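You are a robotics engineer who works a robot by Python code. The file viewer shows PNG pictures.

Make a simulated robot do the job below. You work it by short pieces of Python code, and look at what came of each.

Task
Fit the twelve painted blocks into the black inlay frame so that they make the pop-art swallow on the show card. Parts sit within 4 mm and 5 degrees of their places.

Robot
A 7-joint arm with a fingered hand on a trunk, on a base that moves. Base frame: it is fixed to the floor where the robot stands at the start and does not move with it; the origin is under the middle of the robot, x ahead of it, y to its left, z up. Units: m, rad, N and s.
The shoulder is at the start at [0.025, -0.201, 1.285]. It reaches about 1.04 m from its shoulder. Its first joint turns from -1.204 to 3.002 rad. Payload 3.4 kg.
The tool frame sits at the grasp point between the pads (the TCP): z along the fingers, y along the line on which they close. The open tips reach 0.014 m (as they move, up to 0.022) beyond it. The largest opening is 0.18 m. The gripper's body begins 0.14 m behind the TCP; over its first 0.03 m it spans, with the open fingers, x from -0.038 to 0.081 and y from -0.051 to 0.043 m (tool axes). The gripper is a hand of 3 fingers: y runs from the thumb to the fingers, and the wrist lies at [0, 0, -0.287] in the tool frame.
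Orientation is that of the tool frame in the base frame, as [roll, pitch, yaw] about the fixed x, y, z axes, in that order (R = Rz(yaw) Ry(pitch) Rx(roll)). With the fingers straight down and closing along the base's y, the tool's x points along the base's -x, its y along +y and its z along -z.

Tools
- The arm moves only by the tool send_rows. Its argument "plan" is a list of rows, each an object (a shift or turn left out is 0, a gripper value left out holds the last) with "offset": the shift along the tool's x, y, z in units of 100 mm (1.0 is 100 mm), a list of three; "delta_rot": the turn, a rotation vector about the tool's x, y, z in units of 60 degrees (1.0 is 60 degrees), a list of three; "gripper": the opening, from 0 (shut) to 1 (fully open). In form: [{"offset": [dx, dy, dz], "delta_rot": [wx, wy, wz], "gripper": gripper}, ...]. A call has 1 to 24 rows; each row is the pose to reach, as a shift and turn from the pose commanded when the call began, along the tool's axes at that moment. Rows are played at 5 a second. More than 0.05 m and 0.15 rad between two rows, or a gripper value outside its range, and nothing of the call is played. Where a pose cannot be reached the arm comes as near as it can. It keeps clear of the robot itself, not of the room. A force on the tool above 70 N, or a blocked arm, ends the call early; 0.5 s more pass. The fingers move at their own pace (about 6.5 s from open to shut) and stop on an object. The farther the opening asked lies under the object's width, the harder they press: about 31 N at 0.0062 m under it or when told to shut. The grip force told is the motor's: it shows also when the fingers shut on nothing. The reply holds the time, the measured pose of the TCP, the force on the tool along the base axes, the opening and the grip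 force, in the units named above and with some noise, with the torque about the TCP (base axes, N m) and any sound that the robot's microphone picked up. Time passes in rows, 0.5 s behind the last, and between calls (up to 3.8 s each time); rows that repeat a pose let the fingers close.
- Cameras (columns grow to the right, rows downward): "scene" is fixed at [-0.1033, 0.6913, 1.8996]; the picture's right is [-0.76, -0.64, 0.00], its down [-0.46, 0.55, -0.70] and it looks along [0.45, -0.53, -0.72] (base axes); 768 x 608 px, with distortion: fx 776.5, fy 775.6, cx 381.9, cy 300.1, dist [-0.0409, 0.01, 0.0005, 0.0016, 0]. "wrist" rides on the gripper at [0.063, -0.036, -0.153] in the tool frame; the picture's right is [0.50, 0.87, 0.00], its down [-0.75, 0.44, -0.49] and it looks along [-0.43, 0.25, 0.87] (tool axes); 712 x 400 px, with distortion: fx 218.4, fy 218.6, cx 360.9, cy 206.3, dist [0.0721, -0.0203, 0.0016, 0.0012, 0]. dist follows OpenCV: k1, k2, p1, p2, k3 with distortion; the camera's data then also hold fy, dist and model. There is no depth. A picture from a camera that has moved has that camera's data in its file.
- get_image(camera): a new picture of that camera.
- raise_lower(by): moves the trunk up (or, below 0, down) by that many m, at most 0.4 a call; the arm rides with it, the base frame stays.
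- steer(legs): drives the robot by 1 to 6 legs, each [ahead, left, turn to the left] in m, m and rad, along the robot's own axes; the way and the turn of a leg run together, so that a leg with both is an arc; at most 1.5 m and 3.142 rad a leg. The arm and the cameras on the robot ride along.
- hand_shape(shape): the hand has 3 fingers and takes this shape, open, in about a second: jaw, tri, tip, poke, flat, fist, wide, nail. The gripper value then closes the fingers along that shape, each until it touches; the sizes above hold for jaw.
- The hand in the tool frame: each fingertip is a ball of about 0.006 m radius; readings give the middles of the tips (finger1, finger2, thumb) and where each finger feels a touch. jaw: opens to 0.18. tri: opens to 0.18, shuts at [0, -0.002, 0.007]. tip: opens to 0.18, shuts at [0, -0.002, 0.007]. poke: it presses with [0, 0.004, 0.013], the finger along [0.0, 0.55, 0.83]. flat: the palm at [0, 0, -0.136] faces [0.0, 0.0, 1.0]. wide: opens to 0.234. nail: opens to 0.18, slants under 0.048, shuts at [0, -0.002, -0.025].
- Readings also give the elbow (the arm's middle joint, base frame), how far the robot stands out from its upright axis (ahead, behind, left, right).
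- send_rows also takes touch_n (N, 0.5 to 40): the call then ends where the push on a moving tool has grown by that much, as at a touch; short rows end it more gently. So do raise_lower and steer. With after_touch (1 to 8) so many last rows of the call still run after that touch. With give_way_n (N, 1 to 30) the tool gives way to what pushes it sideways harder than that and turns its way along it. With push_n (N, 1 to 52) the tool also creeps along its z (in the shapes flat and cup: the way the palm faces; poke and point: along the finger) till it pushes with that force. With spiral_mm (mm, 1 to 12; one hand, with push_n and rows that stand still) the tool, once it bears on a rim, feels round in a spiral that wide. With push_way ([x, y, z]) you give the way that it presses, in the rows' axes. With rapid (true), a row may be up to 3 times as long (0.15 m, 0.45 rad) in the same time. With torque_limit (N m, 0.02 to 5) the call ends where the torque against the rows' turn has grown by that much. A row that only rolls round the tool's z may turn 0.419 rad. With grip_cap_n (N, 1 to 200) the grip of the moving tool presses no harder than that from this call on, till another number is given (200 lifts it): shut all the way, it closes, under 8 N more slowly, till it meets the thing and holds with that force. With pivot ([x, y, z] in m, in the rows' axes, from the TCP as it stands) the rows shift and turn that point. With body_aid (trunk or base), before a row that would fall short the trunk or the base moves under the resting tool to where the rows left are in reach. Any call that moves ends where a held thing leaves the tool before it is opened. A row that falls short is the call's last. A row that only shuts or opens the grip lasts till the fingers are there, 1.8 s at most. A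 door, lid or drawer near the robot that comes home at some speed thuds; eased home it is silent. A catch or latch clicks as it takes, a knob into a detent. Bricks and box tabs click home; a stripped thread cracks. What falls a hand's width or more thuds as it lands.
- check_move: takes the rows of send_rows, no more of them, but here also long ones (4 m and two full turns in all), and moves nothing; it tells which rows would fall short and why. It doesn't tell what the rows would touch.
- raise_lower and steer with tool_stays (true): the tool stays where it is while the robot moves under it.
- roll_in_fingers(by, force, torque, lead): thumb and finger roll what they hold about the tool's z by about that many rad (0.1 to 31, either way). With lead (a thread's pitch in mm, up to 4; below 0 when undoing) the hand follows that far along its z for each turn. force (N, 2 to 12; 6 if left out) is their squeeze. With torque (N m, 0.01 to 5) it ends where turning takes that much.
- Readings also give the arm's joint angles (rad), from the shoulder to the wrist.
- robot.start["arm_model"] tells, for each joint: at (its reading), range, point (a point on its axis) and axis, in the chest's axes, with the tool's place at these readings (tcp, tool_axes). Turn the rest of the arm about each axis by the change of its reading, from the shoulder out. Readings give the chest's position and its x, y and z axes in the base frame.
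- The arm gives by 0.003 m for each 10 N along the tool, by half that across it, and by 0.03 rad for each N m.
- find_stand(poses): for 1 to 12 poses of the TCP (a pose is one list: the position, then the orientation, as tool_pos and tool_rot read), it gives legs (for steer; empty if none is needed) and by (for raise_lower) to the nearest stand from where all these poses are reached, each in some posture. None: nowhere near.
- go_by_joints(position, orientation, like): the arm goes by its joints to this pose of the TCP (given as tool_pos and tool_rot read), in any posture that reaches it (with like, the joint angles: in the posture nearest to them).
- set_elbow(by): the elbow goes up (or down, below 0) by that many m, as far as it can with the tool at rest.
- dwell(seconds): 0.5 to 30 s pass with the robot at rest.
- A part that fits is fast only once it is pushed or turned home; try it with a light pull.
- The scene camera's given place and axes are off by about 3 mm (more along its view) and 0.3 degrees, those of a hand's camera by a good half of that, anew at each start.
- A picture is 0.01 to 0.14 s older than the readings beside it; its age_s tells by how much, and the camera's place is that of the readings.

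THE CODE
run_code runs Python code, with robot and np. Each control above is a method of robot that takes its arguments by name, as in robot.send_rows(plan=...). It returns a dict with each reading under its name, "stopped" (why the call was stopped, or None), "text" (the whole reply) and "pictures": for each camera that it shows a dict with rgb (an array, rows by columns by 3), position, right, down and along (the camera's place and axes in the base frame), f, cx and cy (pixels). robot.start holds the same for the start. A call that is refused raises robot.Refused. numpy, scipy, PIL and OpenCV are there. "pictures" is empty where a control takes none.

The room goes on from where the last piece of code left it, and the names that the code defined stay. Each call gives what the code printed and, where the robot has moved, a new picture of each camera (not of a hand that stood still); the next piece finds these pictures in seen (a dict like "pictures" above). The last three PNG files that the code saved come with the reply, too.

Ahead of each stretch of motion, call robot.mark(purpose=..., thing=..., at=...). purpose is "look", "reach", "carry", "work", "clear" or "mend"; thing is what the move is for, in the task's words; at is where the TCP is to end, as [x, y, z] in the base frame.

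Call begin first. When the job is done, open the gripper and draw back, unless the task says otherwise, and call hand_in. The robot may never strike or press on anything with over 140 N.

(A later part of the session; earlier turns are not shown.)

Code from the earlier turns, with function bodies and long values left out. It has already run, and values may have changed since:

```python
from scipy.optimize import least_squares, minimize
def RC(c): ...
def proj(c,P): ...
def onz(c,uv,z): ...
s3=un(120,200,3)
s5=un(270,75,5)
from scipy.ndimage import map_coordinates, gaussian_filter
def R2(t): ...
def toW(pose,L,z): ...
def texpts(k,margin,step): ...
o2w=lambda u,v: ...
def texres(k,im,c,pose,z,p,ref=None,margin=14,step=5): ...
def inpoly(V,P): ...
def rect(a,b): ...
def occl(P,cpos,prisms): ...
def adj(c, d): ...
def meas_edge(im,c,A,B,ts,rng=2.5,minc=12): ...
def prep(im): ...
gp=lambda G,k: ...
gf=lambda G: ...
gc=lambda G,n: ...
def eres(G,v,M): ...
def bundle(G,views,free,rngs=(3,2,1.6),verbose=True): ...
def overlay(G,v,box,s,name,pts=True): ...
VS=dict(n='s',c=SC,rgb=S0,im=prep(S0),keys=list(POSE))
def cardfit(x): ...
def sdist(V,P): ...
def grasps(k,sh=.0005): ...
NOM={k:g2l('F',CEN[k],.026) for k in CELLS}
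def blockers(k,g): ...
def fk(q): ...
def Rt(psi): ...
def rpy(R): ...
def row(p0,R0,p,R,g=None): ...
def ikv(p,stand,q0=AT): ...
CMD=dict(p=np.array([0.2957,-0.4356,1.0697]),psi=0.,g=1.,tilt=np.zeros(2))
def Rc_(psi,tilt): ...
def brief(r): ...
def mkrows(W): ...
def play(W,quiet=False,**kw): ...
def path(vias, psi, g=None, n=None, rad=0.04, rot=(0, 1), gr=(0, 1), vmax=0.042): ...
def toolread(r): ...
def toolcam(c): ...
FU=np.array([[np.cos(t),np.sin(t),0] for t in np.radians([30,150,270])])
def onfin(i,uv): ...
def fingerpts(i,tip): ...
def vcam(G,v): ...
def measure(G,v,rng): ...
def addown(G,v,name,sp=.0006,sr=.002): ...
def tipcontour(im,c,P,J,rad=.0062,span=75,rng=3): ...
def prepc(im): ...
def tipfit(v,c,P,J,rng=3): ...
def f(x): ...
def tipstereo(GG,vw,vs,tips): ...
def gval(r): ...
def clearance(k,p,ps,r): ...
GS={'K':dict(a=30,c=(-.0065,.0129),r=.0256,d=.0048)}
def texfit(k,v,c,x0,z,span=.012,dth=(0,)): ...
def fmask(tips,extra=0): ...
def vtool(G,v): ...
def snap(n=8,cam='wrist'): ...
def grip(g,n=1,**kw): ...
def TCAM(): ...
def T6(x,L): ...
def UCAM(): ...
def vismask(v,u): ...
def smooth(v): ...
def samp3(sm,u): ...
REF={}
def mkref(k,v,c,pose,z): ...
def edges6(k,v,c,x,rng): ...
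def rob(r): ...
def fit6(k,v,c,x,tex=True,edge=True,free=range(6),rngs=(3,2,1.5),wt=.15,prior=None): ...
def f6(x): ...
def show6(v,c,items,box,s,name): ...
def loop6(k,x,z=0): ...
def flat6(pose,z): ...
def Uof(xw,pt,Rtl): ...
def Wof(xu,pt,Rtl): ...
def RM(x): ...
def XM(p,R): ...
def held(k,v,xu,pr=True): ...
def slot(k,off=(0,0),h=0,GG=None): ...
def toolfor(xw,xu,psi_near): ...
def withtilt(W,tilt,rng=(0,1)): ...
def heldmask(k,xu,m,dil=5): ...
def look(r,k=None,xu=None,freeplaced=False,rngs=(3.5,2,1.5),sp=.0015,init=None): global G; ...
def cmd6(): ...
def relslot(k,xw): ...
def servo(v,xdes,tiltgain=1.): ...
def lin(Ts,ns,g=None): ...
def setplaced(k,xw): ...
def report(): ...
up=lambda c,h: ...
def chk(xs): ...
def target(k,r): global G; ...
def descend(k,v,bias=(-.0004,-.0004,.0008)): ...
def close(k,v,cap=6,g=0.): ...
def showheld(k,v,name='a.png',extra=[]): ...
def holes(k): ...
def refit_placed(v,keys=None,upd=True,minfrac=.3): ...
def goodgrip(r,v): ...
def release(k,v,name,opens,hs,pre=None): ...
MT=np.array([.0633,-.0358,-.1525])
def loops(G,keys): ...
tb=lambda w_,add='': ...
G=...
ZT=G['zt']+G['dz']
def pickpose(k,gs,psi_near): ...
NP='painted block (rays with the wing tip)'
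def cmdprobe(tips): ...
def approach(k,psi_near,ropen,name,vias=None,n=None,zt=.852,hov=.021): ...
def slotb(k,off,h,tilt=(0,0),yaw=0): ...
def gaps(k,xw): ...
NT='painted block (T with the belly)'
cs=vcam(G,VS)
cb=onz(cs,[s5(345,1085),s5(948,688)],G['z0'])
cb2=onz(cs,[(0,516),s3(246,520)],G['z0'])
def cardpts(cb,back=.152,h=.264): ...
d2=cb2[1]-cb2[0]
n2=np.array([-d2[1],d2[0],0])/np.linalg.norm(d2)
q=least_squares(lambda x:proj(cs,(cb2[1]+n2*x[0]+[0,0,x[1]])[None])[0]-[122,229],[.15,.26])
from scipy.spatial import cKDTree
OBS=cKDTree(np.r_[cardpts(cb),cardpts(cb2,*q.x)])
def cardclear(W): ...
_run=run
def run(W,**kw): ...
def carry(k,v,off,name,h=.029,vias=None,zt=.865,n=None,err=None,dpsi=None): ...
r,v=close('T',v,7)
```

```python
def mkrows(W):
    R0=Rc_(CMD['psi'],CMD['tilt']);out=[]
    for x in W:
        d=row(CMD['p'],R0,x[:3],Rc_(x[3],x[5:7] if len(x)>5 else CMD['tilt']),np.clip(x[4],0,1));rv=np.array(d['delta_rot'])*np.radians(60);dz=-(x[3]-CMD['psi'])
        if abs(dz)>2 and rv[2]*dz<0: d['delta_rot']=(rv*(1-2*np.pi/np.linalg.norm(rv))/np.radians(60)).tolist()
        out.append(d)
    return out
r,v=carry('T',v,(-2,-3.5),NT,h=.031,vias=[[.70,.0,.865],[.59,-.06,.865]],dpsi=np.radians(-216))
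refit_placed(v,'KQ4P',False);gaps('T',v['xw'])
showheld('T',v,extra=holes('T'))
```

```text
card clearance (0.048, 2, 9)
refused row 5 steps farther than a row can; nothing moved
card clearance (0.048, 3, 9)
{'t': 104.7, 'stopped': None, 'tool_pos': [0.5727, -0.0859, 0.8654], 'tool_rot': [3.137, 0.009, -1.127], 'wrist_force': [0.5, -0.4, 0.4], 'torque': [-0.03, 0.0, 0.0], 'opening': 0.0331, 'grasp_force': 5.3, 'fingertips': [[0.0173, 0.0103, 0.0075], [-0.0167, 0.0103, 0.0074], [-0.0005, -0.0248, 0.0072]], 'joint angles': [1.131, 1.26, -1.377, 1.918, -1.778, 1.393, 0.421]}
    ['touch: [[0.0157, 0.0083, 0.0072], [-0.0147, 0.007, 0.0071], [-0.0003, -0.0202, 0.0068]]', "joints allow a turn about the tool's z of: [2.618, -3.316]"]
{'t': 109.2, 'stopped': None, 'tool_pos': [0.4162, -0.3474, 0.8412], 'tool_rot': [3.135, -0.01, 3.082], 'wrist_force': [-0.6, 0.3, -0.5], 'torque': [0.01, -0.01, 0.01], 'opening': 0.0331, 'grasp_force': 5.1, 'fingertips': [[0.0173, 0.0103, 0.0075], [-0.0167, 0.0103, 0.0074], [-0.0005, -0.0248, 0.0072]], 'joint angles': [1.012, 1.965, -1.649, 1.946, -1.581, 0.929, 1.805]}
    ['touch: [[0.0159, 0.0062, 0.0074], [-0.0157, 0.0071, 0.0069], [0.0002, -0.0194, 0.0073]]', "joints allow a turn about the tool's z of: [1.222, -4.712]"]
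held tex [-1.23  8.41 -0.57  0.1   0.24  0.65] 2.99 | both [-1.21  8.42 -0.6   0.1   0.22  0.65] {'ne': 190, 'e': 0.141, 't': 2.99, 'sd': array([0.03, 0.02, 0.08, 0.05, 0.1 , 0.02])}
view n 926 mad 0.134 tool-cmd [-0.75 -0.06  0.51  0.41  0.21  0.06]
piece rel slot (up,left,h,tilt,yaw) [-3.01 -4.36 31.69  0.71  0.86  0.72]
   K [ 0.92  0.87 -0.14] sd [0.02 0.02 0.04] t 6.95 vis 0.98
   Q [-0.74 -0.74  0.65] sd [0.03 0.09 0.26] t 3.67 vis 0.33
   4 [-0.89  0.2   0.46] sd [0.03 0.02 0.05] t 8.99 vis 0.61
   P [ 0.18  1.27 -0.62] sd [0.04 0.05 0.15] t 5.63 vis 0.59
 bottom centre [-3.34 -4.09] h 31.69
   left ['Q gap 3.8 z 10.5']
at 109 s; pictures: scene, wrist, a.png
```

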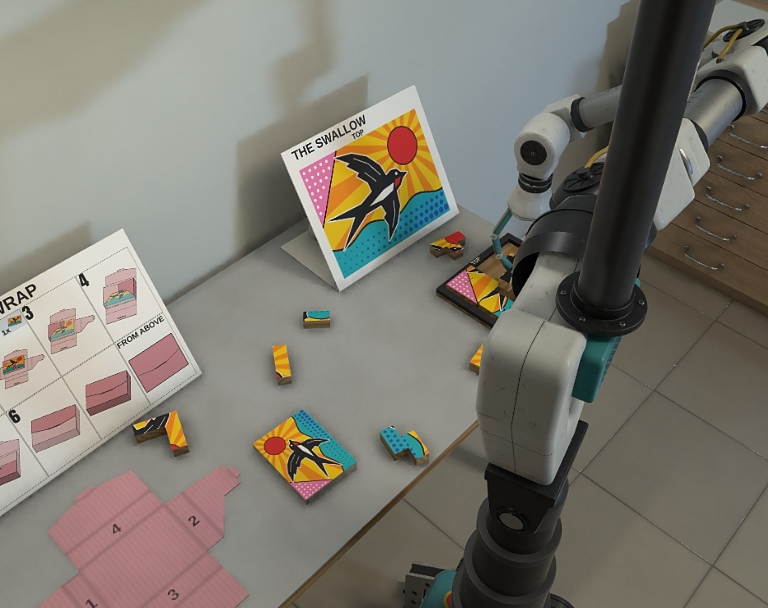

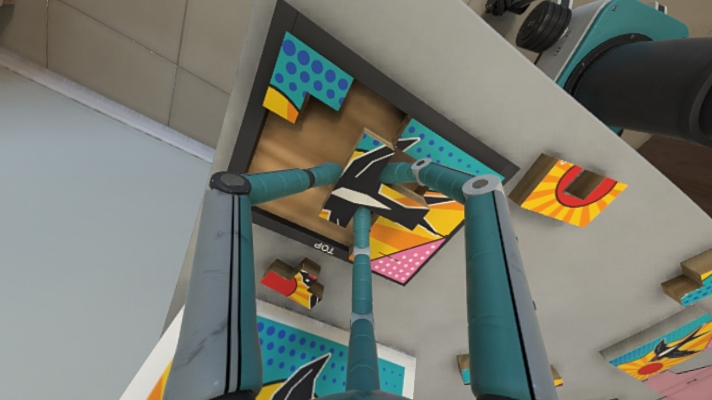

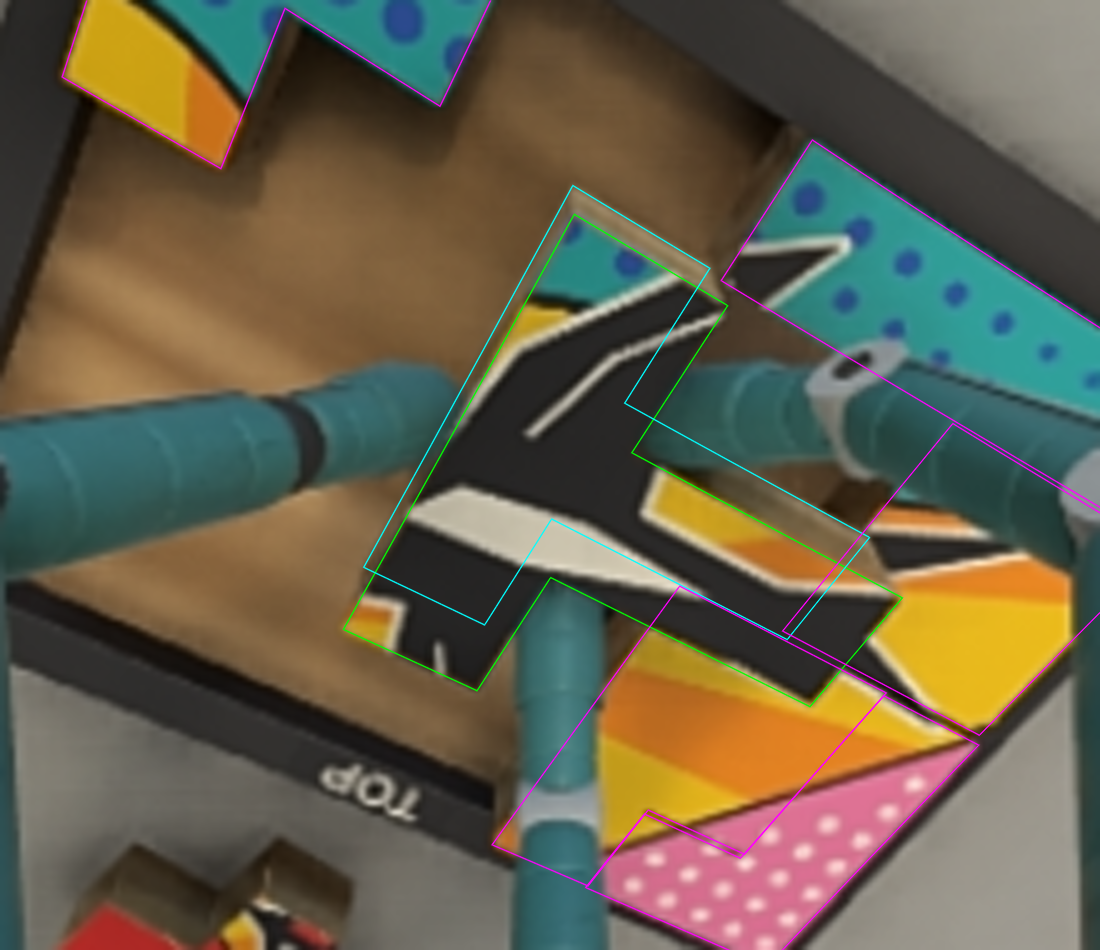

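```python
import inspect
def blurref(k):
    L,T=REF[k][:2];ij=np.round((L[:,:2]+.06)/.0006).astype(int);A=np.zeros((201,201,3));M=np.zeros((201,201));A[ij[:,0],ij[:,1]]=T;M[ij[:,0],ij[:,1]]=1
    B=gaussian_filter(A,(1.3,1.3,0))/(gaussian_filter(M,1.3)[...,None]+1e-9);return B[ij[:,0],ij[:,1]]-T
def fit6(k,v,c,x,tex=True,edge=True,free=range(6),rngs=(3,2,1.5),wt=.15,prior=None):
    x=np.array(x,float);free=list(free)
    for it,rng in enumerate(rngs):
        E=edges6(k,v,c,x,rng) if edge else None
        if tex:
            L,T=REF[k];ok=vismask(v,proj(c,T6(x,L)));L=L[ok];T=T[ok];sm=smooth(v);Dl=blurref(k)[ok]
            gg=np.arange(-.052,.053,.013);Bs=np.stack([np.exp(-((L[:,0]-a)**2+(L[:,1]-b)**2)/2/.009**2) for a in gg for b in gg],1);Bs=Bs[:,Bs.max(0)>.6];Bs/=Bs.sum(1,keepdims=True)
            Fc=np.c_[T,T*T/255,np.full(len(T),100.)]
            A=np.c_[(T[:,:,None]*Bs[:,None,:]).reshape(-1,Bs.shape[1]),(np.eye(3)[None,:,:,None]*Fc[:,None,None,:]).reshape(T.size,-1),Dl.ravel()*10,np.repeat(L[:,:2]*3000,3,0)]
            U_,s_,_=np.linalg.svd(A,full_matrices=False);Qm=U_[:,s_>s_[0]*1e-5]
        def parts(y):
            xx=x.copy();xx[free]=y;re=rt=np.zeros(0)
            if edge: re=((proj(c,T6(xx,E[:,:3]))-E[:,3:5])*E[:,5:7]).sum(1)
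            if tex: I=samp3(sm,proj(c,T6(xx,L))).ravel();rt=I-Qm@(Qm.T@I)
            return re,rt,xx
        def f(y):
            re,rt,xx=parts(y);return np.r_[rob(re/.3)*.5,rob(rt/8)*wt,[] if prior is None else (xx-prior[0])/prior[1]]
        r=least_squares(f,x[free],x_scale=np.array([.001,.001,.001,.02,.02,.02])[free],max_nfev=25);x[free]=r.x
    re,rt,_=parts(r.x);sd=np.zeros(6);sd[free]=np.sqrt(np.diag(np.linalg.pinv(r.jac.T@r.jac)))
    return x,dict(ne=len(re),e=round(float(np.median(np.abs(re))),3) if edge else 0,t=round(float(np.std(rt)),2) if tex else 0,sd=f6(sd))
refit_placed(v,'KQ4PL',False)
r=run(lin([servo(v,slotb('T',(-1.8,-3),.024)),servo(v,slotb('T',(-1,-2.6),.002))],[2,5]),touch_n=4)
v=look(r,'T',v['xu'])
if not r['stopped']:
    r=run(lin([servo(v,slotb('T',(.9,-2.2),.0008),.6),servo(v,slotb('T',(.9,-2.2),-.001),.6)],[1,1]))
    v=look(r,'T',v['xu'])
gaps('T',v['xw']);showheld('T',v,extra=holes('T'))
```

```text
K [ 0.92  0.8  -0.05] sd [0.02 0.01 0.03] t 3.31 vis 0.98
   Q [-0.74 -0.78  0.41] sd [0.02 0.11 0.25] t 1.68 vis 0.33
   4 [-0.8   0.23  0.31] sd [0.03 0.02 0.05] t 8.02 vis 0.61
   P [ 0.09  1.53 -0.09] sd [0.04 0.05 0.13] t 2.61 vis 0.59
   L [-0.45 -0.73  0.02] sd [0.01 0.02 0.05] t 1.85 vis 1.0
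{'t': 111.1, 'stopped': None, 'tool_pos': [0.4193, -0.3475, 0.812], 'tool_rot': [-3.131, 0.007, 3.072], 'wrist_force': [-0.1, 0.1, -0.6], 'torque': [0.02, 0.02, -0.02], 'opening': 0.0331, 'grasp_force': 4.6, 'fingertips': [[0.0173, 0.0103, 0.0075], [-0.0167, 0.0103, 0.0074], [-0.0005, -0.0248, 0.0072]], 'joint angles': [0.988, 1.913, -1.688, 1.927, -1.648, 0.857, 1.88]}
    ['touch: [[0.015, 0.0075, 0.0069], [-0.0155, 0.0068, 0.0064], [0.0007, -0.0203, 0.0066]]', "joints allow a turn about the tool's z of: [1.047, -4.887]"]
held tex [-1.32  8.37 -0.33  0.1   0.34  0.66] 2.28 | both [-1.31  8.38 -0.37  0.1   0.3   0.65] {'ne': 178, 'e': 0.156, 't': 2.28, 'sd': array([0.03, 0.02, 0.09, 0.05, 0.1 , 0.02])}
view n 956 mad 0.141 tool-cmd [ 0.62 -1.08  1.32 -0.01  0.08  0.13]
piece rel slot (up,left,h,tilt,yaw) [ 0.33 -3.6   2.99 -0.41 -0.06  0.06]
{'t': 111.8, 'stopped': None, 'tool_pos': [0.4212, -0.3457, 0.8086], 'tool_rot': [-3.138, 0.0, 3.072], 'wrist_force': [-0.2, -0.5, 1.6], 'torque': [-0.03, 0.0, -0.01], 'opening': 0.0329, 'grasp_force': 5.6, 'fingertips': [[0.0173, 0.0103, 0.0075], [-0.0167, 0.0103, 0.0074], [-0.0005, -0.0248, 0.0072]], 'joint angles': [0.986, 1.902, -1.693, 1.918, -1.642, 0.852, 1.876]}
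    ['touch: [[0.0164, 0.0069, 0.0077], [-0.0152, 0.0066, 0.0067], [-0.0002, -0.0198, 0.0075]]', "joints allow a turn about the tool's z of: [1.047, -4.887]"]
held tex [-1.43  8.29 -0.07  0.26  0.04  0.8 ] 2.26 | both [-1.43  8.29 -0.09  0.26  0.01  0.8 ] {'ne': 167, 'e': 0.175, 't': 2.26, 'sd': array([0.04, 0.02, 0.09, 0.05, 0.1 , 0.02])}
view n 950 mad 0.139 tool-cmd [ 0.98 -0.49  1.65  0.07  0.3   0.23]
piece rel slot (up,left,h,tilt,yaw) [ 1.09 -1.67 -0.37  0.06 -0.1   0.26]
 bottom centre [ 1.12 -1.64] h -0.37
   left ['Q gap 1.4 z -22.0']
   up ['P gap -0.2 z -22.0']
at 112 s; pictures: scene, wrist, a.png
```

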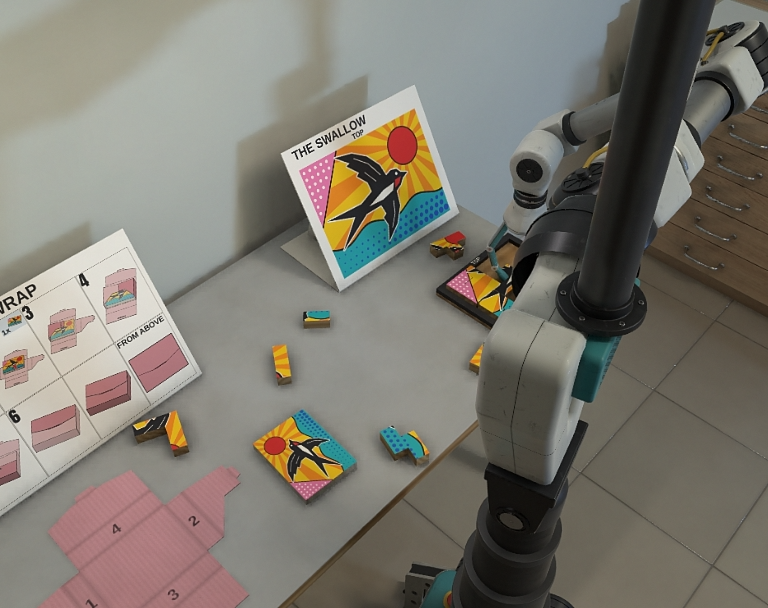

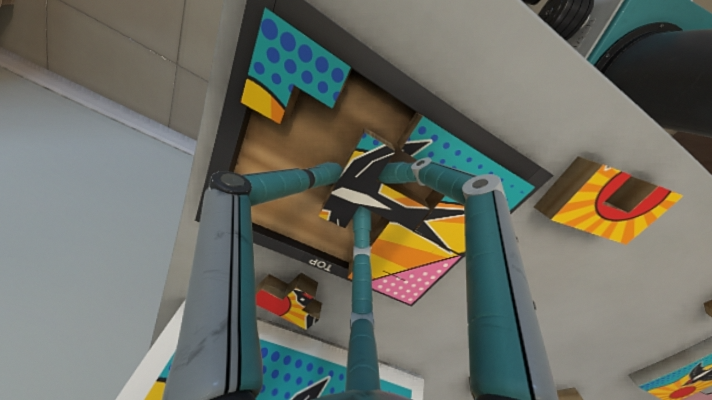

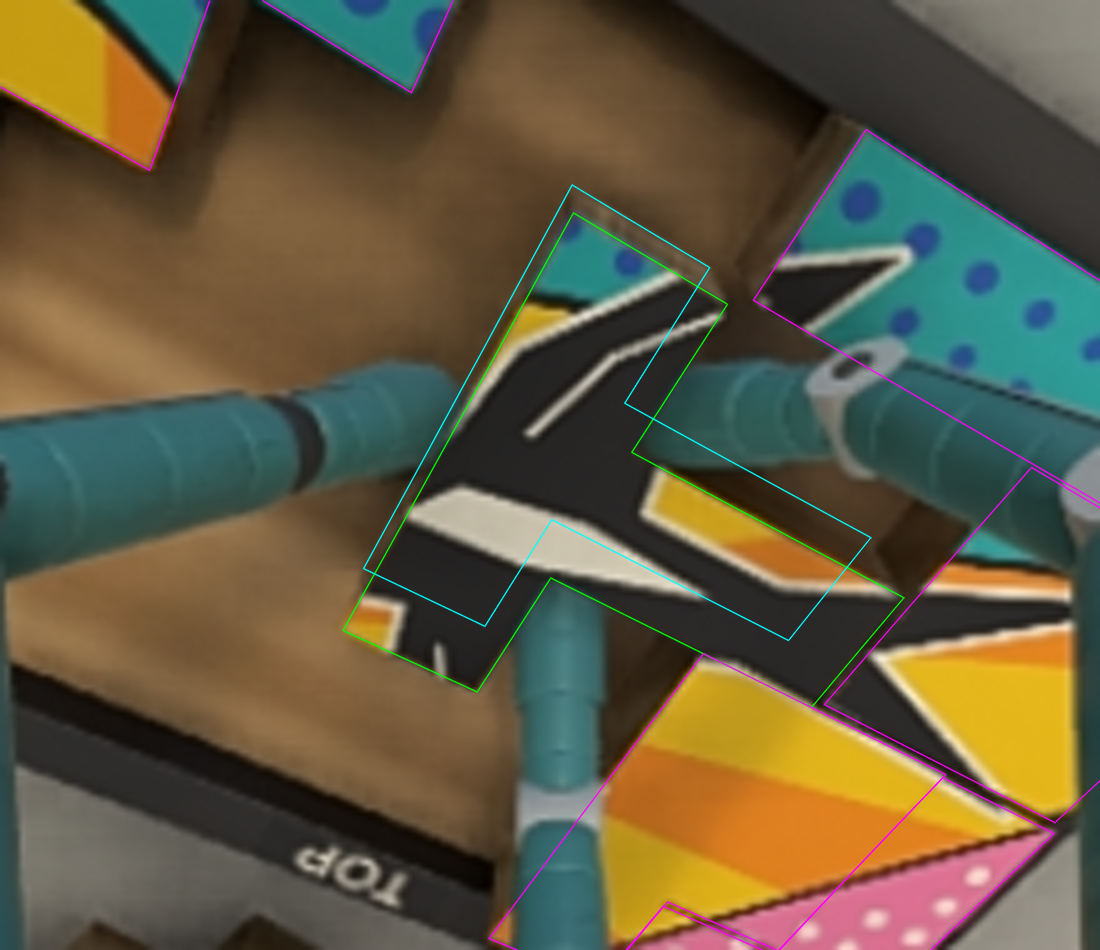

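```python
r,v=release('T',v,NT,[.040,.047],[0,0,.004,.012,.024],pre=cmd6()+[-.0006,-.0007,0,0,0,0])
GS['V']=dict(a=60,c=(.022,-.008),r=.0256,d=.0048)
def route(k,pn,dpsi,via=None):
    p,ps=pickpose(k,GS[k],pn);p2=toW(gf(G),NOM[k]+GS[k]['c'],.812);ps2=ps+np.radians(dpsi);m=(p+p2)/2 if via is None else np.array(via);m[2]=.86
    print(k,np.degrees([ps,ps2]).round(),chk([[*m,(ps+CMD['psi'])/2],[*p+[0,0,.04],ps],[*p,ps],[*m,(ps+ps2)/2],[*p2+[0,0,.04],ps2],[*p2,ps2],[*p2,ps2+np.sign(dpsi)*.06]]),clearance(k,p,ps,GS[k]['r']+.008))
route('V',154,112.7)
```

```text
{'t': 114.0, 'stopped': None, 'tool_pos': [0.4199, -0.3467, 0.8325], 'tool_rot': [-3.14, 0.0, 3.072], 'wrist_force': [-0.5, 0.6, 0.0], 'torque': [0.0, 0.04, 0.01], 'opening': 0.048, 'grasp_force': 0.1, 'fingertips': [[0.0259, 0.0132, 0.0074], [-0.0261, 0.0147, 0.0066], [-0.0007, -0.0298, 0.0074]], 'joint angles': [0.986, 1.944, -1.648, 1.948, -1.616, 0.895, 1.855]}
    ["joints allow a turn about the tool's z of: [1.047, -4.712]"]
view n 1104 mad 0.115 tool-cmd [ 0.15 -0.26  0.22  0.12  0.37  0.18]
   K [ 0.93  0.93 -0.07] sd [0.02 0.01 0.03] t 3.15 vis 1.0
   Q [-0.71 -0.49 -0.19] sd [0.01 0.02 0.05] t 2.63 vis 0.66
   L [-0.36 -0.65  0.08] sd [0.01 0.02 0.05] t 1.93 vis 1.0
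   4 [-1.12  0.35  0.8 ] sd [0.04 0.02 0.06] t 8.97 vis 0.47
   P [ 0.34  1.53 -0.14] sd [0.03 0.04 0.1 ] t 2.8 vis 0.81
   T [ 0.58 -2.59  0.2 ] sd [0.01 0.01 0.01] t 2.19 vis 1.0
V [154. 267.] every row is in reach {'V': array([3.6, 3.6, 4. ]), 'F': array([538.3, 551.6, 593.4])}
at 114 s; pictures: scene, wrist
```

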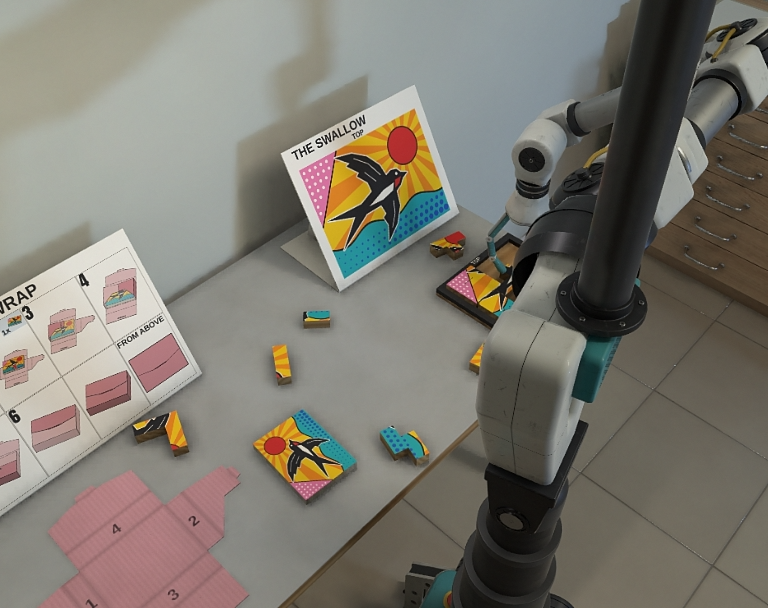

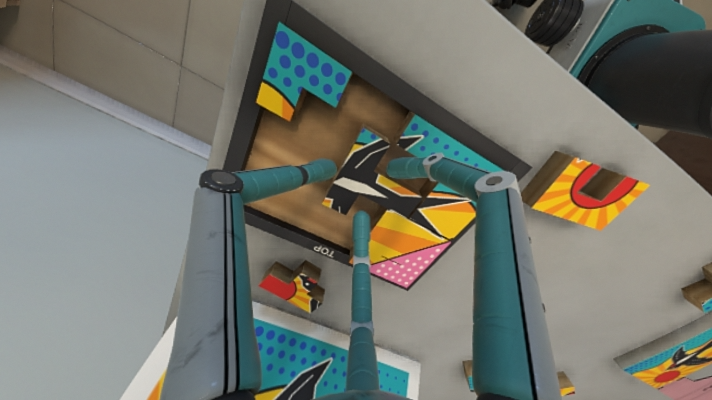

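```python
def setrel(k,u,l,yaw):
    x=slot(k,(u,l));G[k+'_0'],G[k+'_1'],G[k+'_2']=x[0],x[1],x[5]+np.radians(yaw)
setrel('4',-.68,.25,.18)
mkref('4',v,vcam(G,v),gp(G,'4'),ZT);print(len(REF['4'][0]))
NV_='painted block (V with the upper wing)'
def approach(k,psi_near,ropen,name,vias=None,n=None,zt=.852,hov=.021,vmax=.036):
    p,ps=pickpose(k,GS[k],psi_near);print(p,np.degrees(ps),clearance(k,p,ps,ropen))
    robot.mark(purpose='reach',thing=name,at=p.tolist());h=p+[0,0,hov];d=h-CMD['p'];d[2]=0;d/=np.linalg.norm(d)
    vi=([np.r_[CMD['p'][:2],zt]+d*.015] if CMD['p'][2]<zt else [])+(vias or [])+[np.r_[h[:2],zt]-d*.006,h]
    return run(withtilt(path(vi,ps,gval(ropen),n=n,rad=.05,gr=(0.1,.8),vmax=vmax),[0,0]))
r=approach('V',154,.034,NV_,zt=.86,hov=.024,vmax=.04)
v=target('V',r)
r=descend('V',v,bias=(0,0,.0004));v=target('V',r)
overlay(G,v,(0,0,712,400),2.4,'a.png')
```

```text
2915
[0.6627 0.3266 0.8039] 153.85634654251206 {'V': array([3.8, 3.8, 4. ]), 'F': array([538. , 551.5, 593.8])}
{'t': 119.5, 'stopped': None, 'tool_pos': [0.6627, 0.3285, 0.8278], 'tool_rot': [3.139, 0.007, -0.456], 'wrist_force': [0.2, 0.5, 0.4], 'torque': [-0.01, 0.01, -0.01], 'opening': 0.0547, 'grasp_force': 0.1, 'fingertips': [[0.0289, 0.0164, 0.0069], [-0.0284, 0.0158, 0.0071], [0.0004, -0.0335, 0.0068]], 'joint angles': [1.286, 0.159, -1.51, 1.065, -1.834, 1.44, 0.002]}
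    ["joints allow a turn about the tool's z of: [3.316, -2.967]"]
view n 372 mad 0.118 tool-cmd [-1.63  1.86  1.36  0.02  0.38 -0.08]
piece moved [ 0.03 -0.04  0.    0.    0.    0.18] {'ne': 220, 'e': 0.105, 't': 0, 'sd': array([0.05, 0.06, 0.  , 0.  , 0.  , 0.1 ])}
tool-goal [-1.71  1.95 25.36  0.02  0.38 -0.27]
card clearance (0.049, 4, 7)
{'t': 121.0, 'stopped': None, 'tool_pos': [0.6622, 0.3237, 0.8023], 'tool_rot': [3.139, 0.007, -0.458], 'wrist_force': [0.1, 0.2, -0.5], 'torque': [0.03, 0.0, 0.01], 'opening': 0.0547, 'grasp_force': 0.0, 'fingertips': [[0.0289, 0.0164, 0.0069], [-0.0284, 0.0158, 0.0071], [0.0004, -0.0335, 0.0068]], 'joint angles': [1.255, 0.152, -1.524, 1.03, -1.85, 1.401, -0.021]}
    ["joints allow a turn about the tool's z of: [3.142, -2.967]"]
view n 346 mad 0.108 tool-cmd [-1.98  0.52  0.71  0.01  0.44 -0.39]
piece moved [-0.03  0.01  0.    0.    0.   -0.04] {'ne': 253, 'e': 0.104, 't': 0, 'sd': array([0.05, 0.05, 0.  , 0.  , 0.  , 0.08])}
tool-goal [-0.31 -1.36 -1.05  0.01  0.44 -0.26]
at 121 s; pictures: scene, wrist, a.png
```

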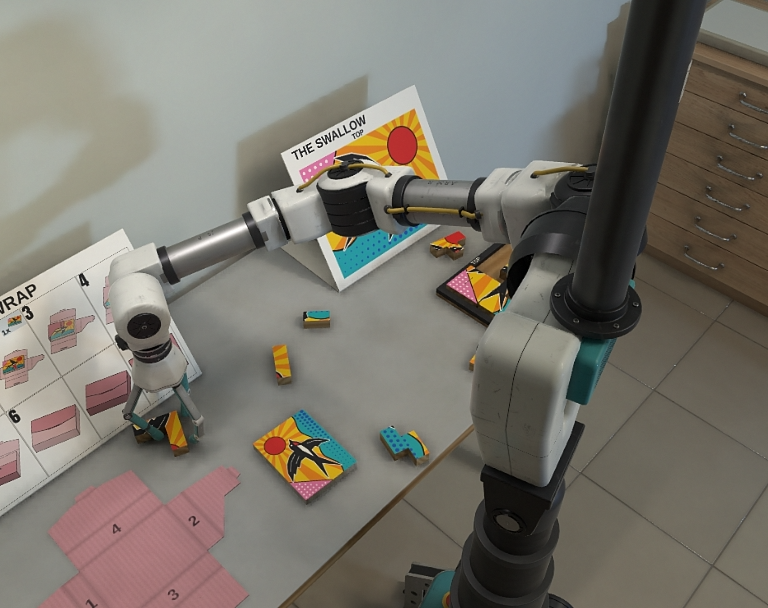

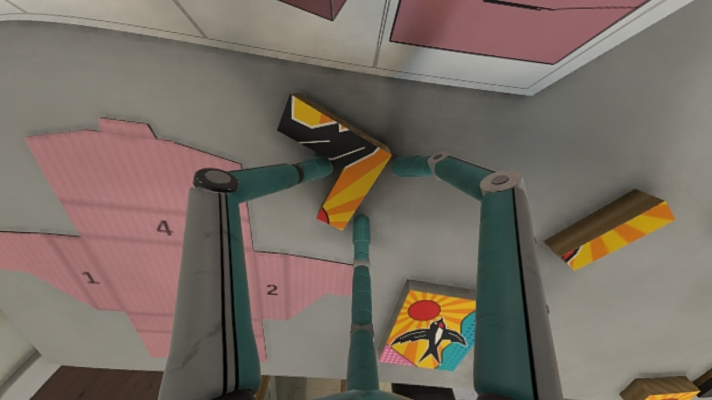

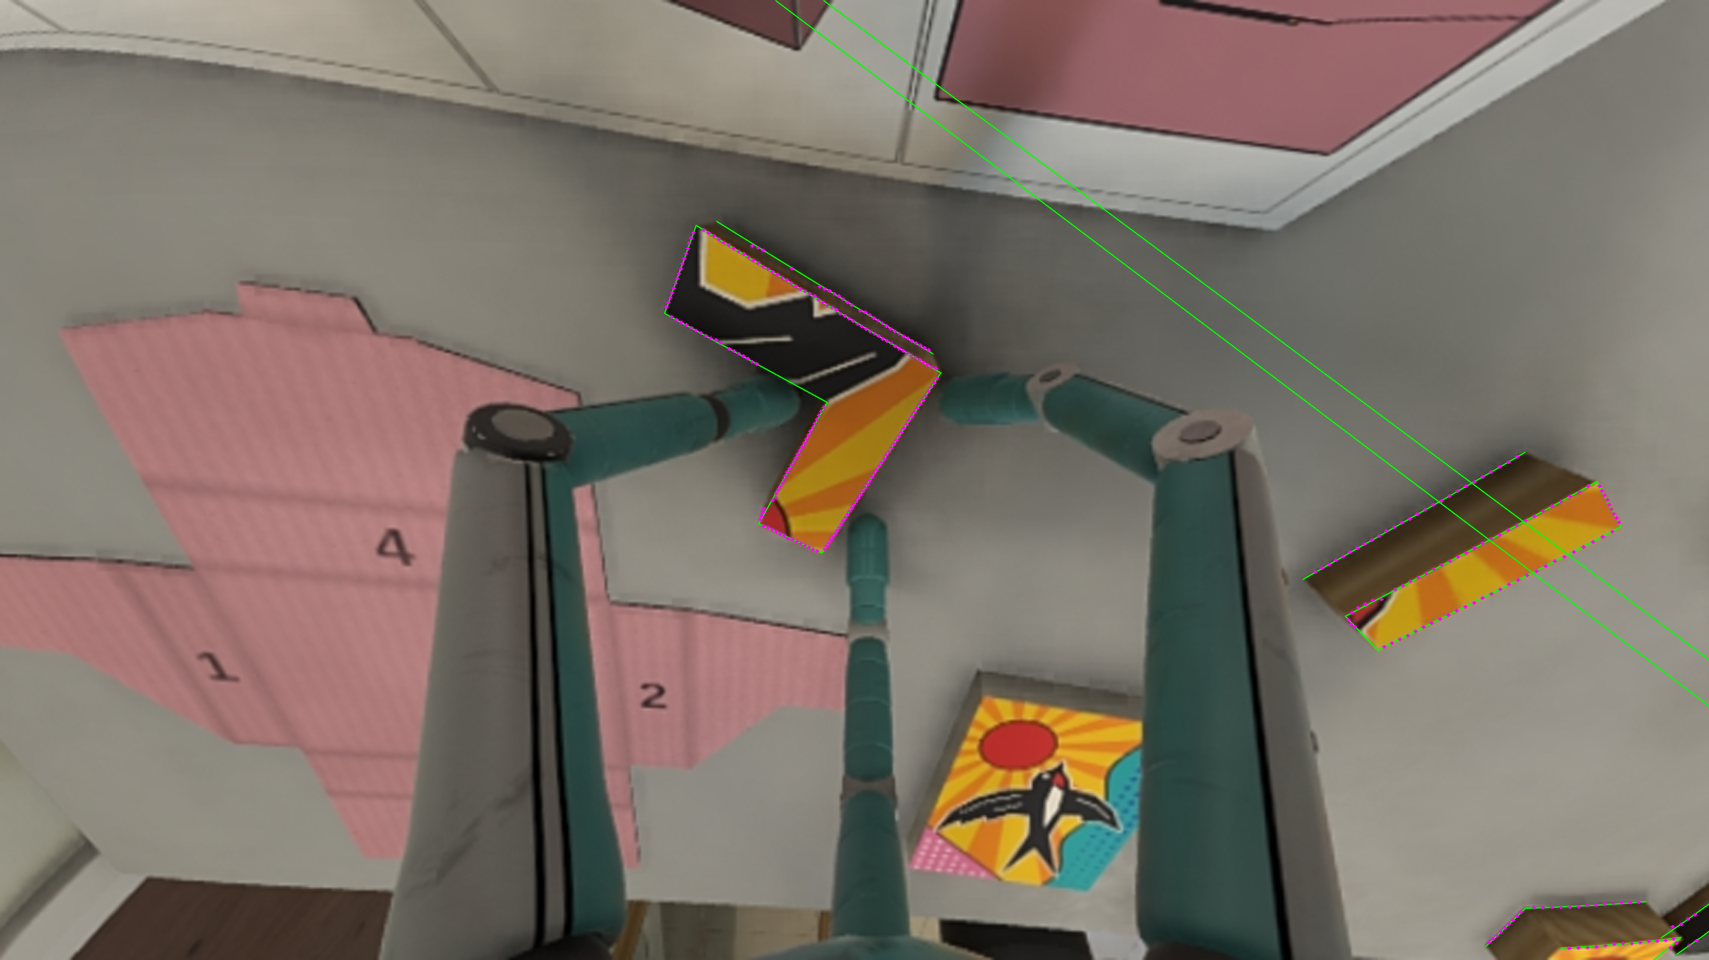

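```python
def close(k,v,cap=6,g=0.):
    T=v['goal']-v['err']*[1,1,1,0,0,1];d=T-cmd6()
    if np.linalg.norm(d[:3])>.001:
        W=lin([T,T],[1,1]);W[1,4]=g
    else: W=lin([cmd6()],[1],g)
    r=play(W,grip_cap_n=cap)
    if r['grasp_force']<3.5: r=play(lin([cmd6()],[1],g))
    xu=Uof(v['x0'],v['goal'][:3],Rt(v['goal'][5])) if len(W)>1 else Uof(v['x0'],*vtool(G,v))
    return r,look(r,k,xu)
def carry(k,v,off,name,h=.029,vias=None,zt=.865,n=None,err=None,dpsi=None,vmax=.036,tilt=(0,0)):
    if dpsi is None: dpsi=-relslot(k,v['xw'])[5]
    T=toolfor(slotb(k,off,h,tilt),v['xu'],CMD['psi']+dpsi);T[:3]-=np.zeros(3) if err is None else err
    robot.mark(purpose='carry',thing=name,at=toolfor(slot(k),v['xu'],0)[:3].tolist())
    vi=[np.r_[CMD['p'][:2],zt]]+(vias or [])+[np.r_[T[:2],zt],T[:3]]
    r=run(withtilt(path(vi,T[5],n=n,rad=.04,rot=(.12,.95),vmax=vmax),T[3:5],(.15,.9)))
    v=look(r,k,v['xu']);return r,v
r,v=close('V',v,8)
if goodgrip(r,v):
    r,v=carry('V',v,(2,-.5),NV_,h=.034,vmax=.044,zt=.87)
    refit_placed(v,'PT',False);gaps('V',v['xw'])
showheld('V',v,extra=holes('V'))
```

```text
{'t': 123.5, 'stopped': None, 'tool_pos': [0.6632, 0.3264, 0.8012], 'tool_rot': [3.137, -0.001, -0.448], 'wrist_force': [-0.9, -0.3, -0.1], 'torque': [0.01, -0.02, -0.01], 'opening': 0.0296, 'grasp_force': 8.6, 'fingertips': [[0.0086, 0.0085, 0.0058], [-0.0109, 0.0091, 0.0047], [-0.0003, -0.024, 0.0071]], 'joint angles': [1.257, 0.145, -1.527, 1.025, -1.854, 1.403, -0.024]}
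    ['touch: [[0.0093, 0.0049, 0.0064], [-0.011, 0.0047, 0.0044], [0.0003, -0.0194, 0.0067]]', "joints allow a turn about the tool's z of: [3.142, -2.967]"]
held tex [ -7.74 -22.94  -0.98   0.01  -0.07  89.64] 1.72 | both [ -7.74 -22.94  -0.99   0.03  -0.05  89.64] {'ne': 224, 'e': 0.099, 't': 1.72, 'sd': array([0.02, 0.01, 0.05, 0.16, 0.08, 0.03])}
view n 146 mad 0.106 tool-cmd [-2.8   0.83 -0.28 -0.31  0.18 -0.08]
piece rel slot (up,left,h,tilt,yaw) [ 154.82  698.89   -8.09   -0.33    0.22 -112.57]
card clearance (0.057, 0, 7)
{'t': 128.9, 'stopped': None, 'tool_pos': [0.5065, -0.3527, 0.844], 'tool_rot': [-3.139, -0.003, 1.517], 'wrist_force': [0.5, 0.4, 0.0], 'torque': [0.0, -0.02, 0.0], 'opening': 0.0296, 'grasp_force': 8.0, 'fingertips': [[0.0077, 0.0078, 0.0046], [-0.0099, 0.0079, 0.0051], [0.0003, -0.0252, 0.0071]], 'joint angles': [1.222, 1.784, -1.686, 1.751, -1.583, 1.091, -2.922]}
    ['touch: [[0.0081, 0.0044, 0.0057], [-0.01, 0.0039, 0.0053], [0.0, -0.0211, 0.0072]]', "joints allow a turn about the tool's z of: [5.934, 0.0]"]
held tex [ -7.87 -24.22  -1.64   2.44  -1.15  89.5 ] 2.9 | both [ -7.88 -24.22  -1.62   2.48  -1.12  89.51] {'ne': 196, 'e': 0.103, 't': 2.9, 'sd': array([0.02, 0.01, 0.05, 0.13, 0.08, 0.03])}
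view n 730 mad 0.155 tool-cmd [ 0.38  0.74  0.06  0.19  0.03 -0.02]
piece rel slot (up,left,h,tilt,yaw) [ 1.05  0.41 33.46 -0.86 -2.42 -0.15]
   P [0.17 1.59 0.13] sd [0.01 0.01 0.03] t 2.3 vis 1.0
   T [ 0.5  -2.69  0.12] sd [0.01 0.01 0.01] t 4.02 vis 0.84
 bottom centre [1.97 0.09] h 33.49
   left ['P gap 2.0 z 9.5']
   down ['T gap 2.1 z 9.3']
   right ['T gap 3.2 z 9.8']
   up ['F gap -1.3 z 23.9']
at 129 s; pictures: scene, wrist, a.png
```

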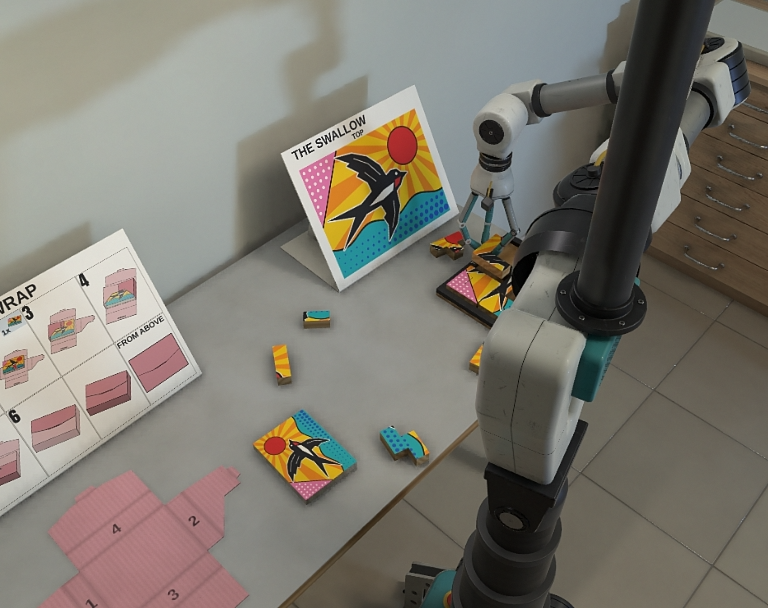

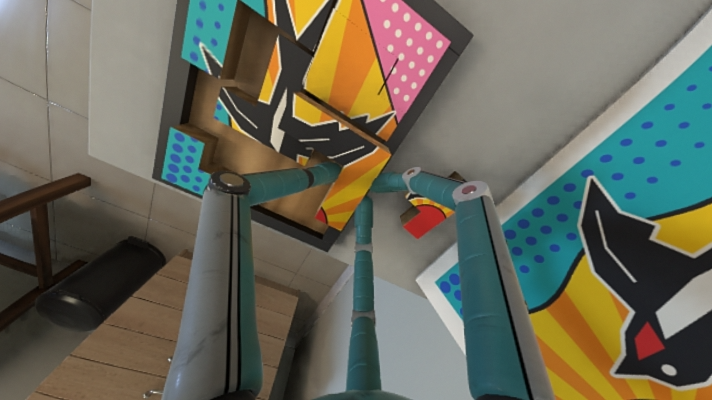

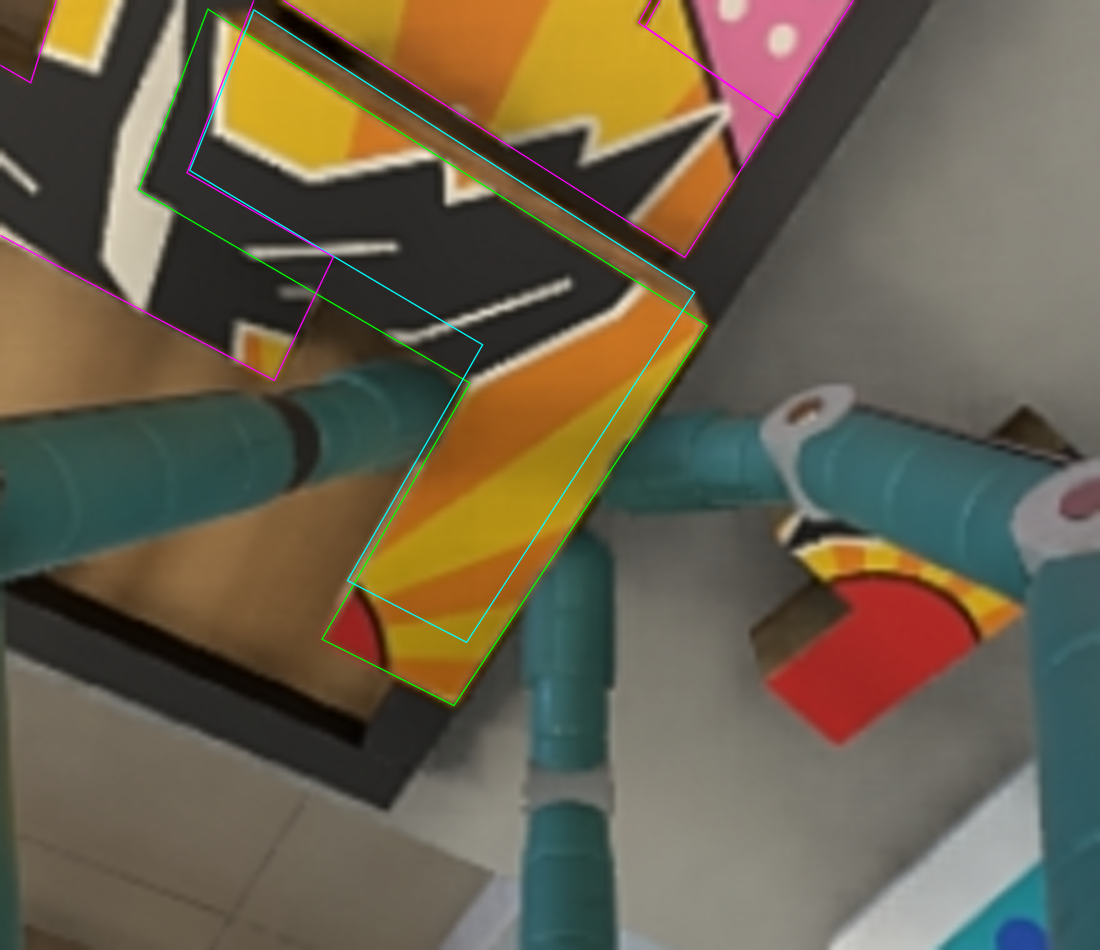

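```python
r=run(lin([servo(v,slotb('V',(2,-.4),.026,(0,-1))),servo(v,slotb('V',(1.6,-.2),.019,(0,-.5))),servo(v,slotb('V',(.2,.4),.013))],[2,2,2]),touch_n=3)
v=look(r,'V',v['xu'],freeplaced=True);refit_placed(v,'PT');gaps('V',v['xw'])
```

```text
{'t': 130.8, 'stopped': None, 'tool_pos': [0.5061, -0.3526, 0.8223], 'tool_rot': [-3.1, -0.015, 1.516], 'wrist_force': [-0.4, -0.6, -0.6], 'torque': [-0.01, -0.04, -0.03], 'opening': 0.03, 'grasp_force': 7.6, 'fingertips': [[0.0077, 0.0078, 0.0046], [-0.0099, 0.0079, 0.0051], [0.0003, -0.0252, 0.0071]], 'joint angles': [1.196, 1.735, -1.714, 1.686, -1.546, 1.073, -2.95]}
    ['touch: [[0.008, 0.0045, 0.006], [-0.0101, 0.0049, 0.0049], [0.0, -0.021, 0.0067]]', "joints allow a turn about the tool's z of: [5.934, 0.0]"]
held tex [ -7.85 -24.22  -1.63   2.66  -1.04  89.28] 3.12 | both [ -7.86 -24.21  -1.61   2.7   -1.03  89.29] {'ne': 171, 'e': 0.185, 't': 3.12, 'sd': array([0.02, 0.01, 0.05, 0.14, 0.08, 0.03])}
view n 701 mad 0.125 tool-cmd [ 0.74 -0.06 -0.12  0.03 -0.08 -0.16]
piece rel slot (up,left,h,tilt,yaw) [ 0.63 -0.33 12.77 -0.07 -0.33 -0.37]
   P [0.03 1.46 0.19] sd [0.01 0.01 0.02] t 2.47 vis 1.0
   T [ 0.42 -2.79  0.11] sd [0.01 0.01 0.01] t 4.56 vis 0.94
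 bottom centre [ 0.76 -0.36] h 12.77
   left ['P gap 2.1 z -9.2']
   down ['T gap 1.0 z -9.2']
   right ['T gap 3.2 z -9.2']
   up ['F gap -0.2 z 2.4']
at 131 s; pictures: scene, wrist
```

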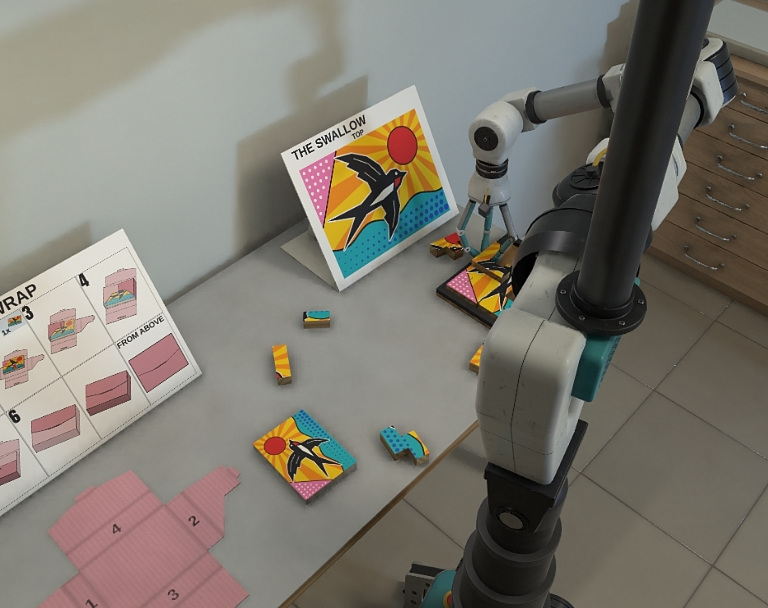

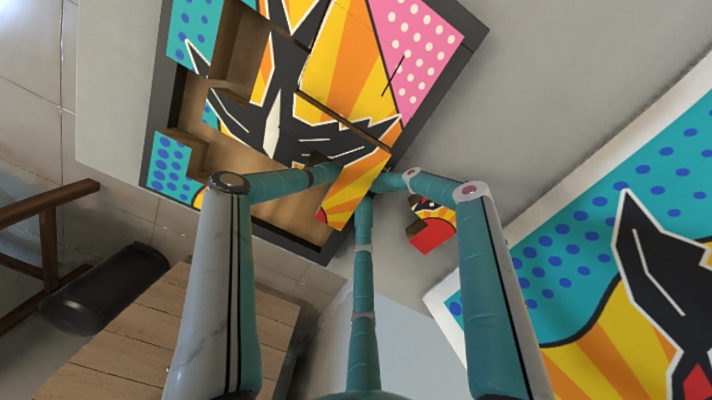

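```python
r=run(lin([servo(v,slotb('V',(-.6,.6),.0117),.6),servo(v,slotb('V',(-.6,.8),.008),.6),servo(v,slotb('V',(0,1.3),.003),.6)],[2,1,2]),touch_n=3)
v=look(r,'V',v['xu'],freeplaced=True);refit_placed(v,'PT');gaps('V',v['xw'])
if not r['stopped'] and relslot('V',v['xw'])[2]<.006:
    r=run(lin([servo(v,slotb('V',(1.1,2.0),.002),.5),servo(v,slotb('V',(1.2,2.1),.0005),.5)],[1,1]))
    v=look(r,'V',v['xu']);gaps('V',v['xw'])
```

```text
{'t': 132.2, 'stopped': None, 'tool_pos': [0.5058, -0.3531, 0.814], 'tool_rot': [-3.1, -0.018, 1.526], 'wrist_force': [0.9, -0.2, 0.0], 'torque': [0.01, -0.01, 0.0], 'opening': 0.03, 'grasp_force': 7.8, 'fingertips': [[0.0077, 0.0078, 0.0046], [-0.0099, 0.0079, 0.0051], [0.0003, -0.0252, 0.0071]], 'joint angles': [1.183, 1.723, -1.726, 1.677, -1.546, 1.051, -2.958]}
    ['touch: [[0.008, 0.0032, 0.0065], [-0.0102, 0.0046, 0.005], [0.001, -0.021, 0.0072]]', "joints allow a turn about the tool's z of: [5.934, 0.0]"]
held tex [ -7.85 -24.22  -1.63   2.7   -1.06  89.28] 3.1 | both [ -7.86 -24.2   -1.62   2.58  -1.2   89.27] {'ne': 188, 'e': 0.236, 't': 3.1, 'sd': array([0.02, 0.01, 0.05, 0.14, 0.09, 0.03])}
view n 744 mad 0.125 tool-cmd [ 0.33 -1.45  0.84 -0.01 -0.21 -0.01]
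piece rel slot (up,left,h,tilt,yaw) [-0.34 -0.19  3.89 -0.22 -0.15  0.14]
   P [0.03 1.44 0.18] sd [0.01 0.01 0.02] t 2.59 vis 0.98
   T [-0.32 -2.72  0.35] sd [0.   0.01 0.01] t 4.85 vis 0.97
 bottom centre [-0.28 -0.28] h 3.89
   left ['P gap 2.4 z -18.0']
   down ['T gap 0.7 z -18.0']
   right ['T gap 2.8 z -17.9']
   up ['F gap 0.9 z -6.6']
{'t': 132.8, 'stopped': None, 'tool_pos': [0.5069, -0.3492, 0.8118], 'tool_rot': [-3.091, -0.022, 1.524], 'wrist_force': [0.2, -2.2, 1.7], 'torque': [-0.01, 0.02, 0.05], 'opening': 0.0301, 'grasp_force': 8.1, 'fingertips': [[0.0077, 0.0078, 0.0046], [-0.0109, 0.0079, 0.0045], [0.0003, -0.0252, 0.0071]], 'joint angles': [1.182, 1.712, -1.726, 1.669, -1.538, 1.052, -2.96]}
    ['touch: [[0.0087, 0.0048, 0.0072], [-0.0112, 0.0029, 0.0055], [0.0002, -0.0213, 0.0064]]', "joints allow a turn about the tool's z of: [5.934, 0.0]"]
held tex [ -7.55 -24.33  -1.48   2.06  -1.41  89.  ] 3.17 | both [ -7.55 -24.33  -1.47   2.1   -1.41  89.01] {'ne': 153, 'e': 0.257, 't': 3.17, 'sd': array([0.02, 0.01, 0.05, 0.14, 0.08, 0.03])}
view n 741 mad 0.158 tool-cmd [ 0.13 -0.92  2.28  0.2  -0.01  0.15]
piece rel slot (up,left,h,tilt,yaw) [ 0.83  2.24  2.21 -0.12  0.61 -0.1 ]
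 bottom centre [0.6  2.19] h 2.22
   left ['P gap -0.3 z -19.8']
   down ['T gap 1.6 z -19.0']
   up ['F gap 0.1 z -8.6']
at 133 s; pictures: scene, wrist
```

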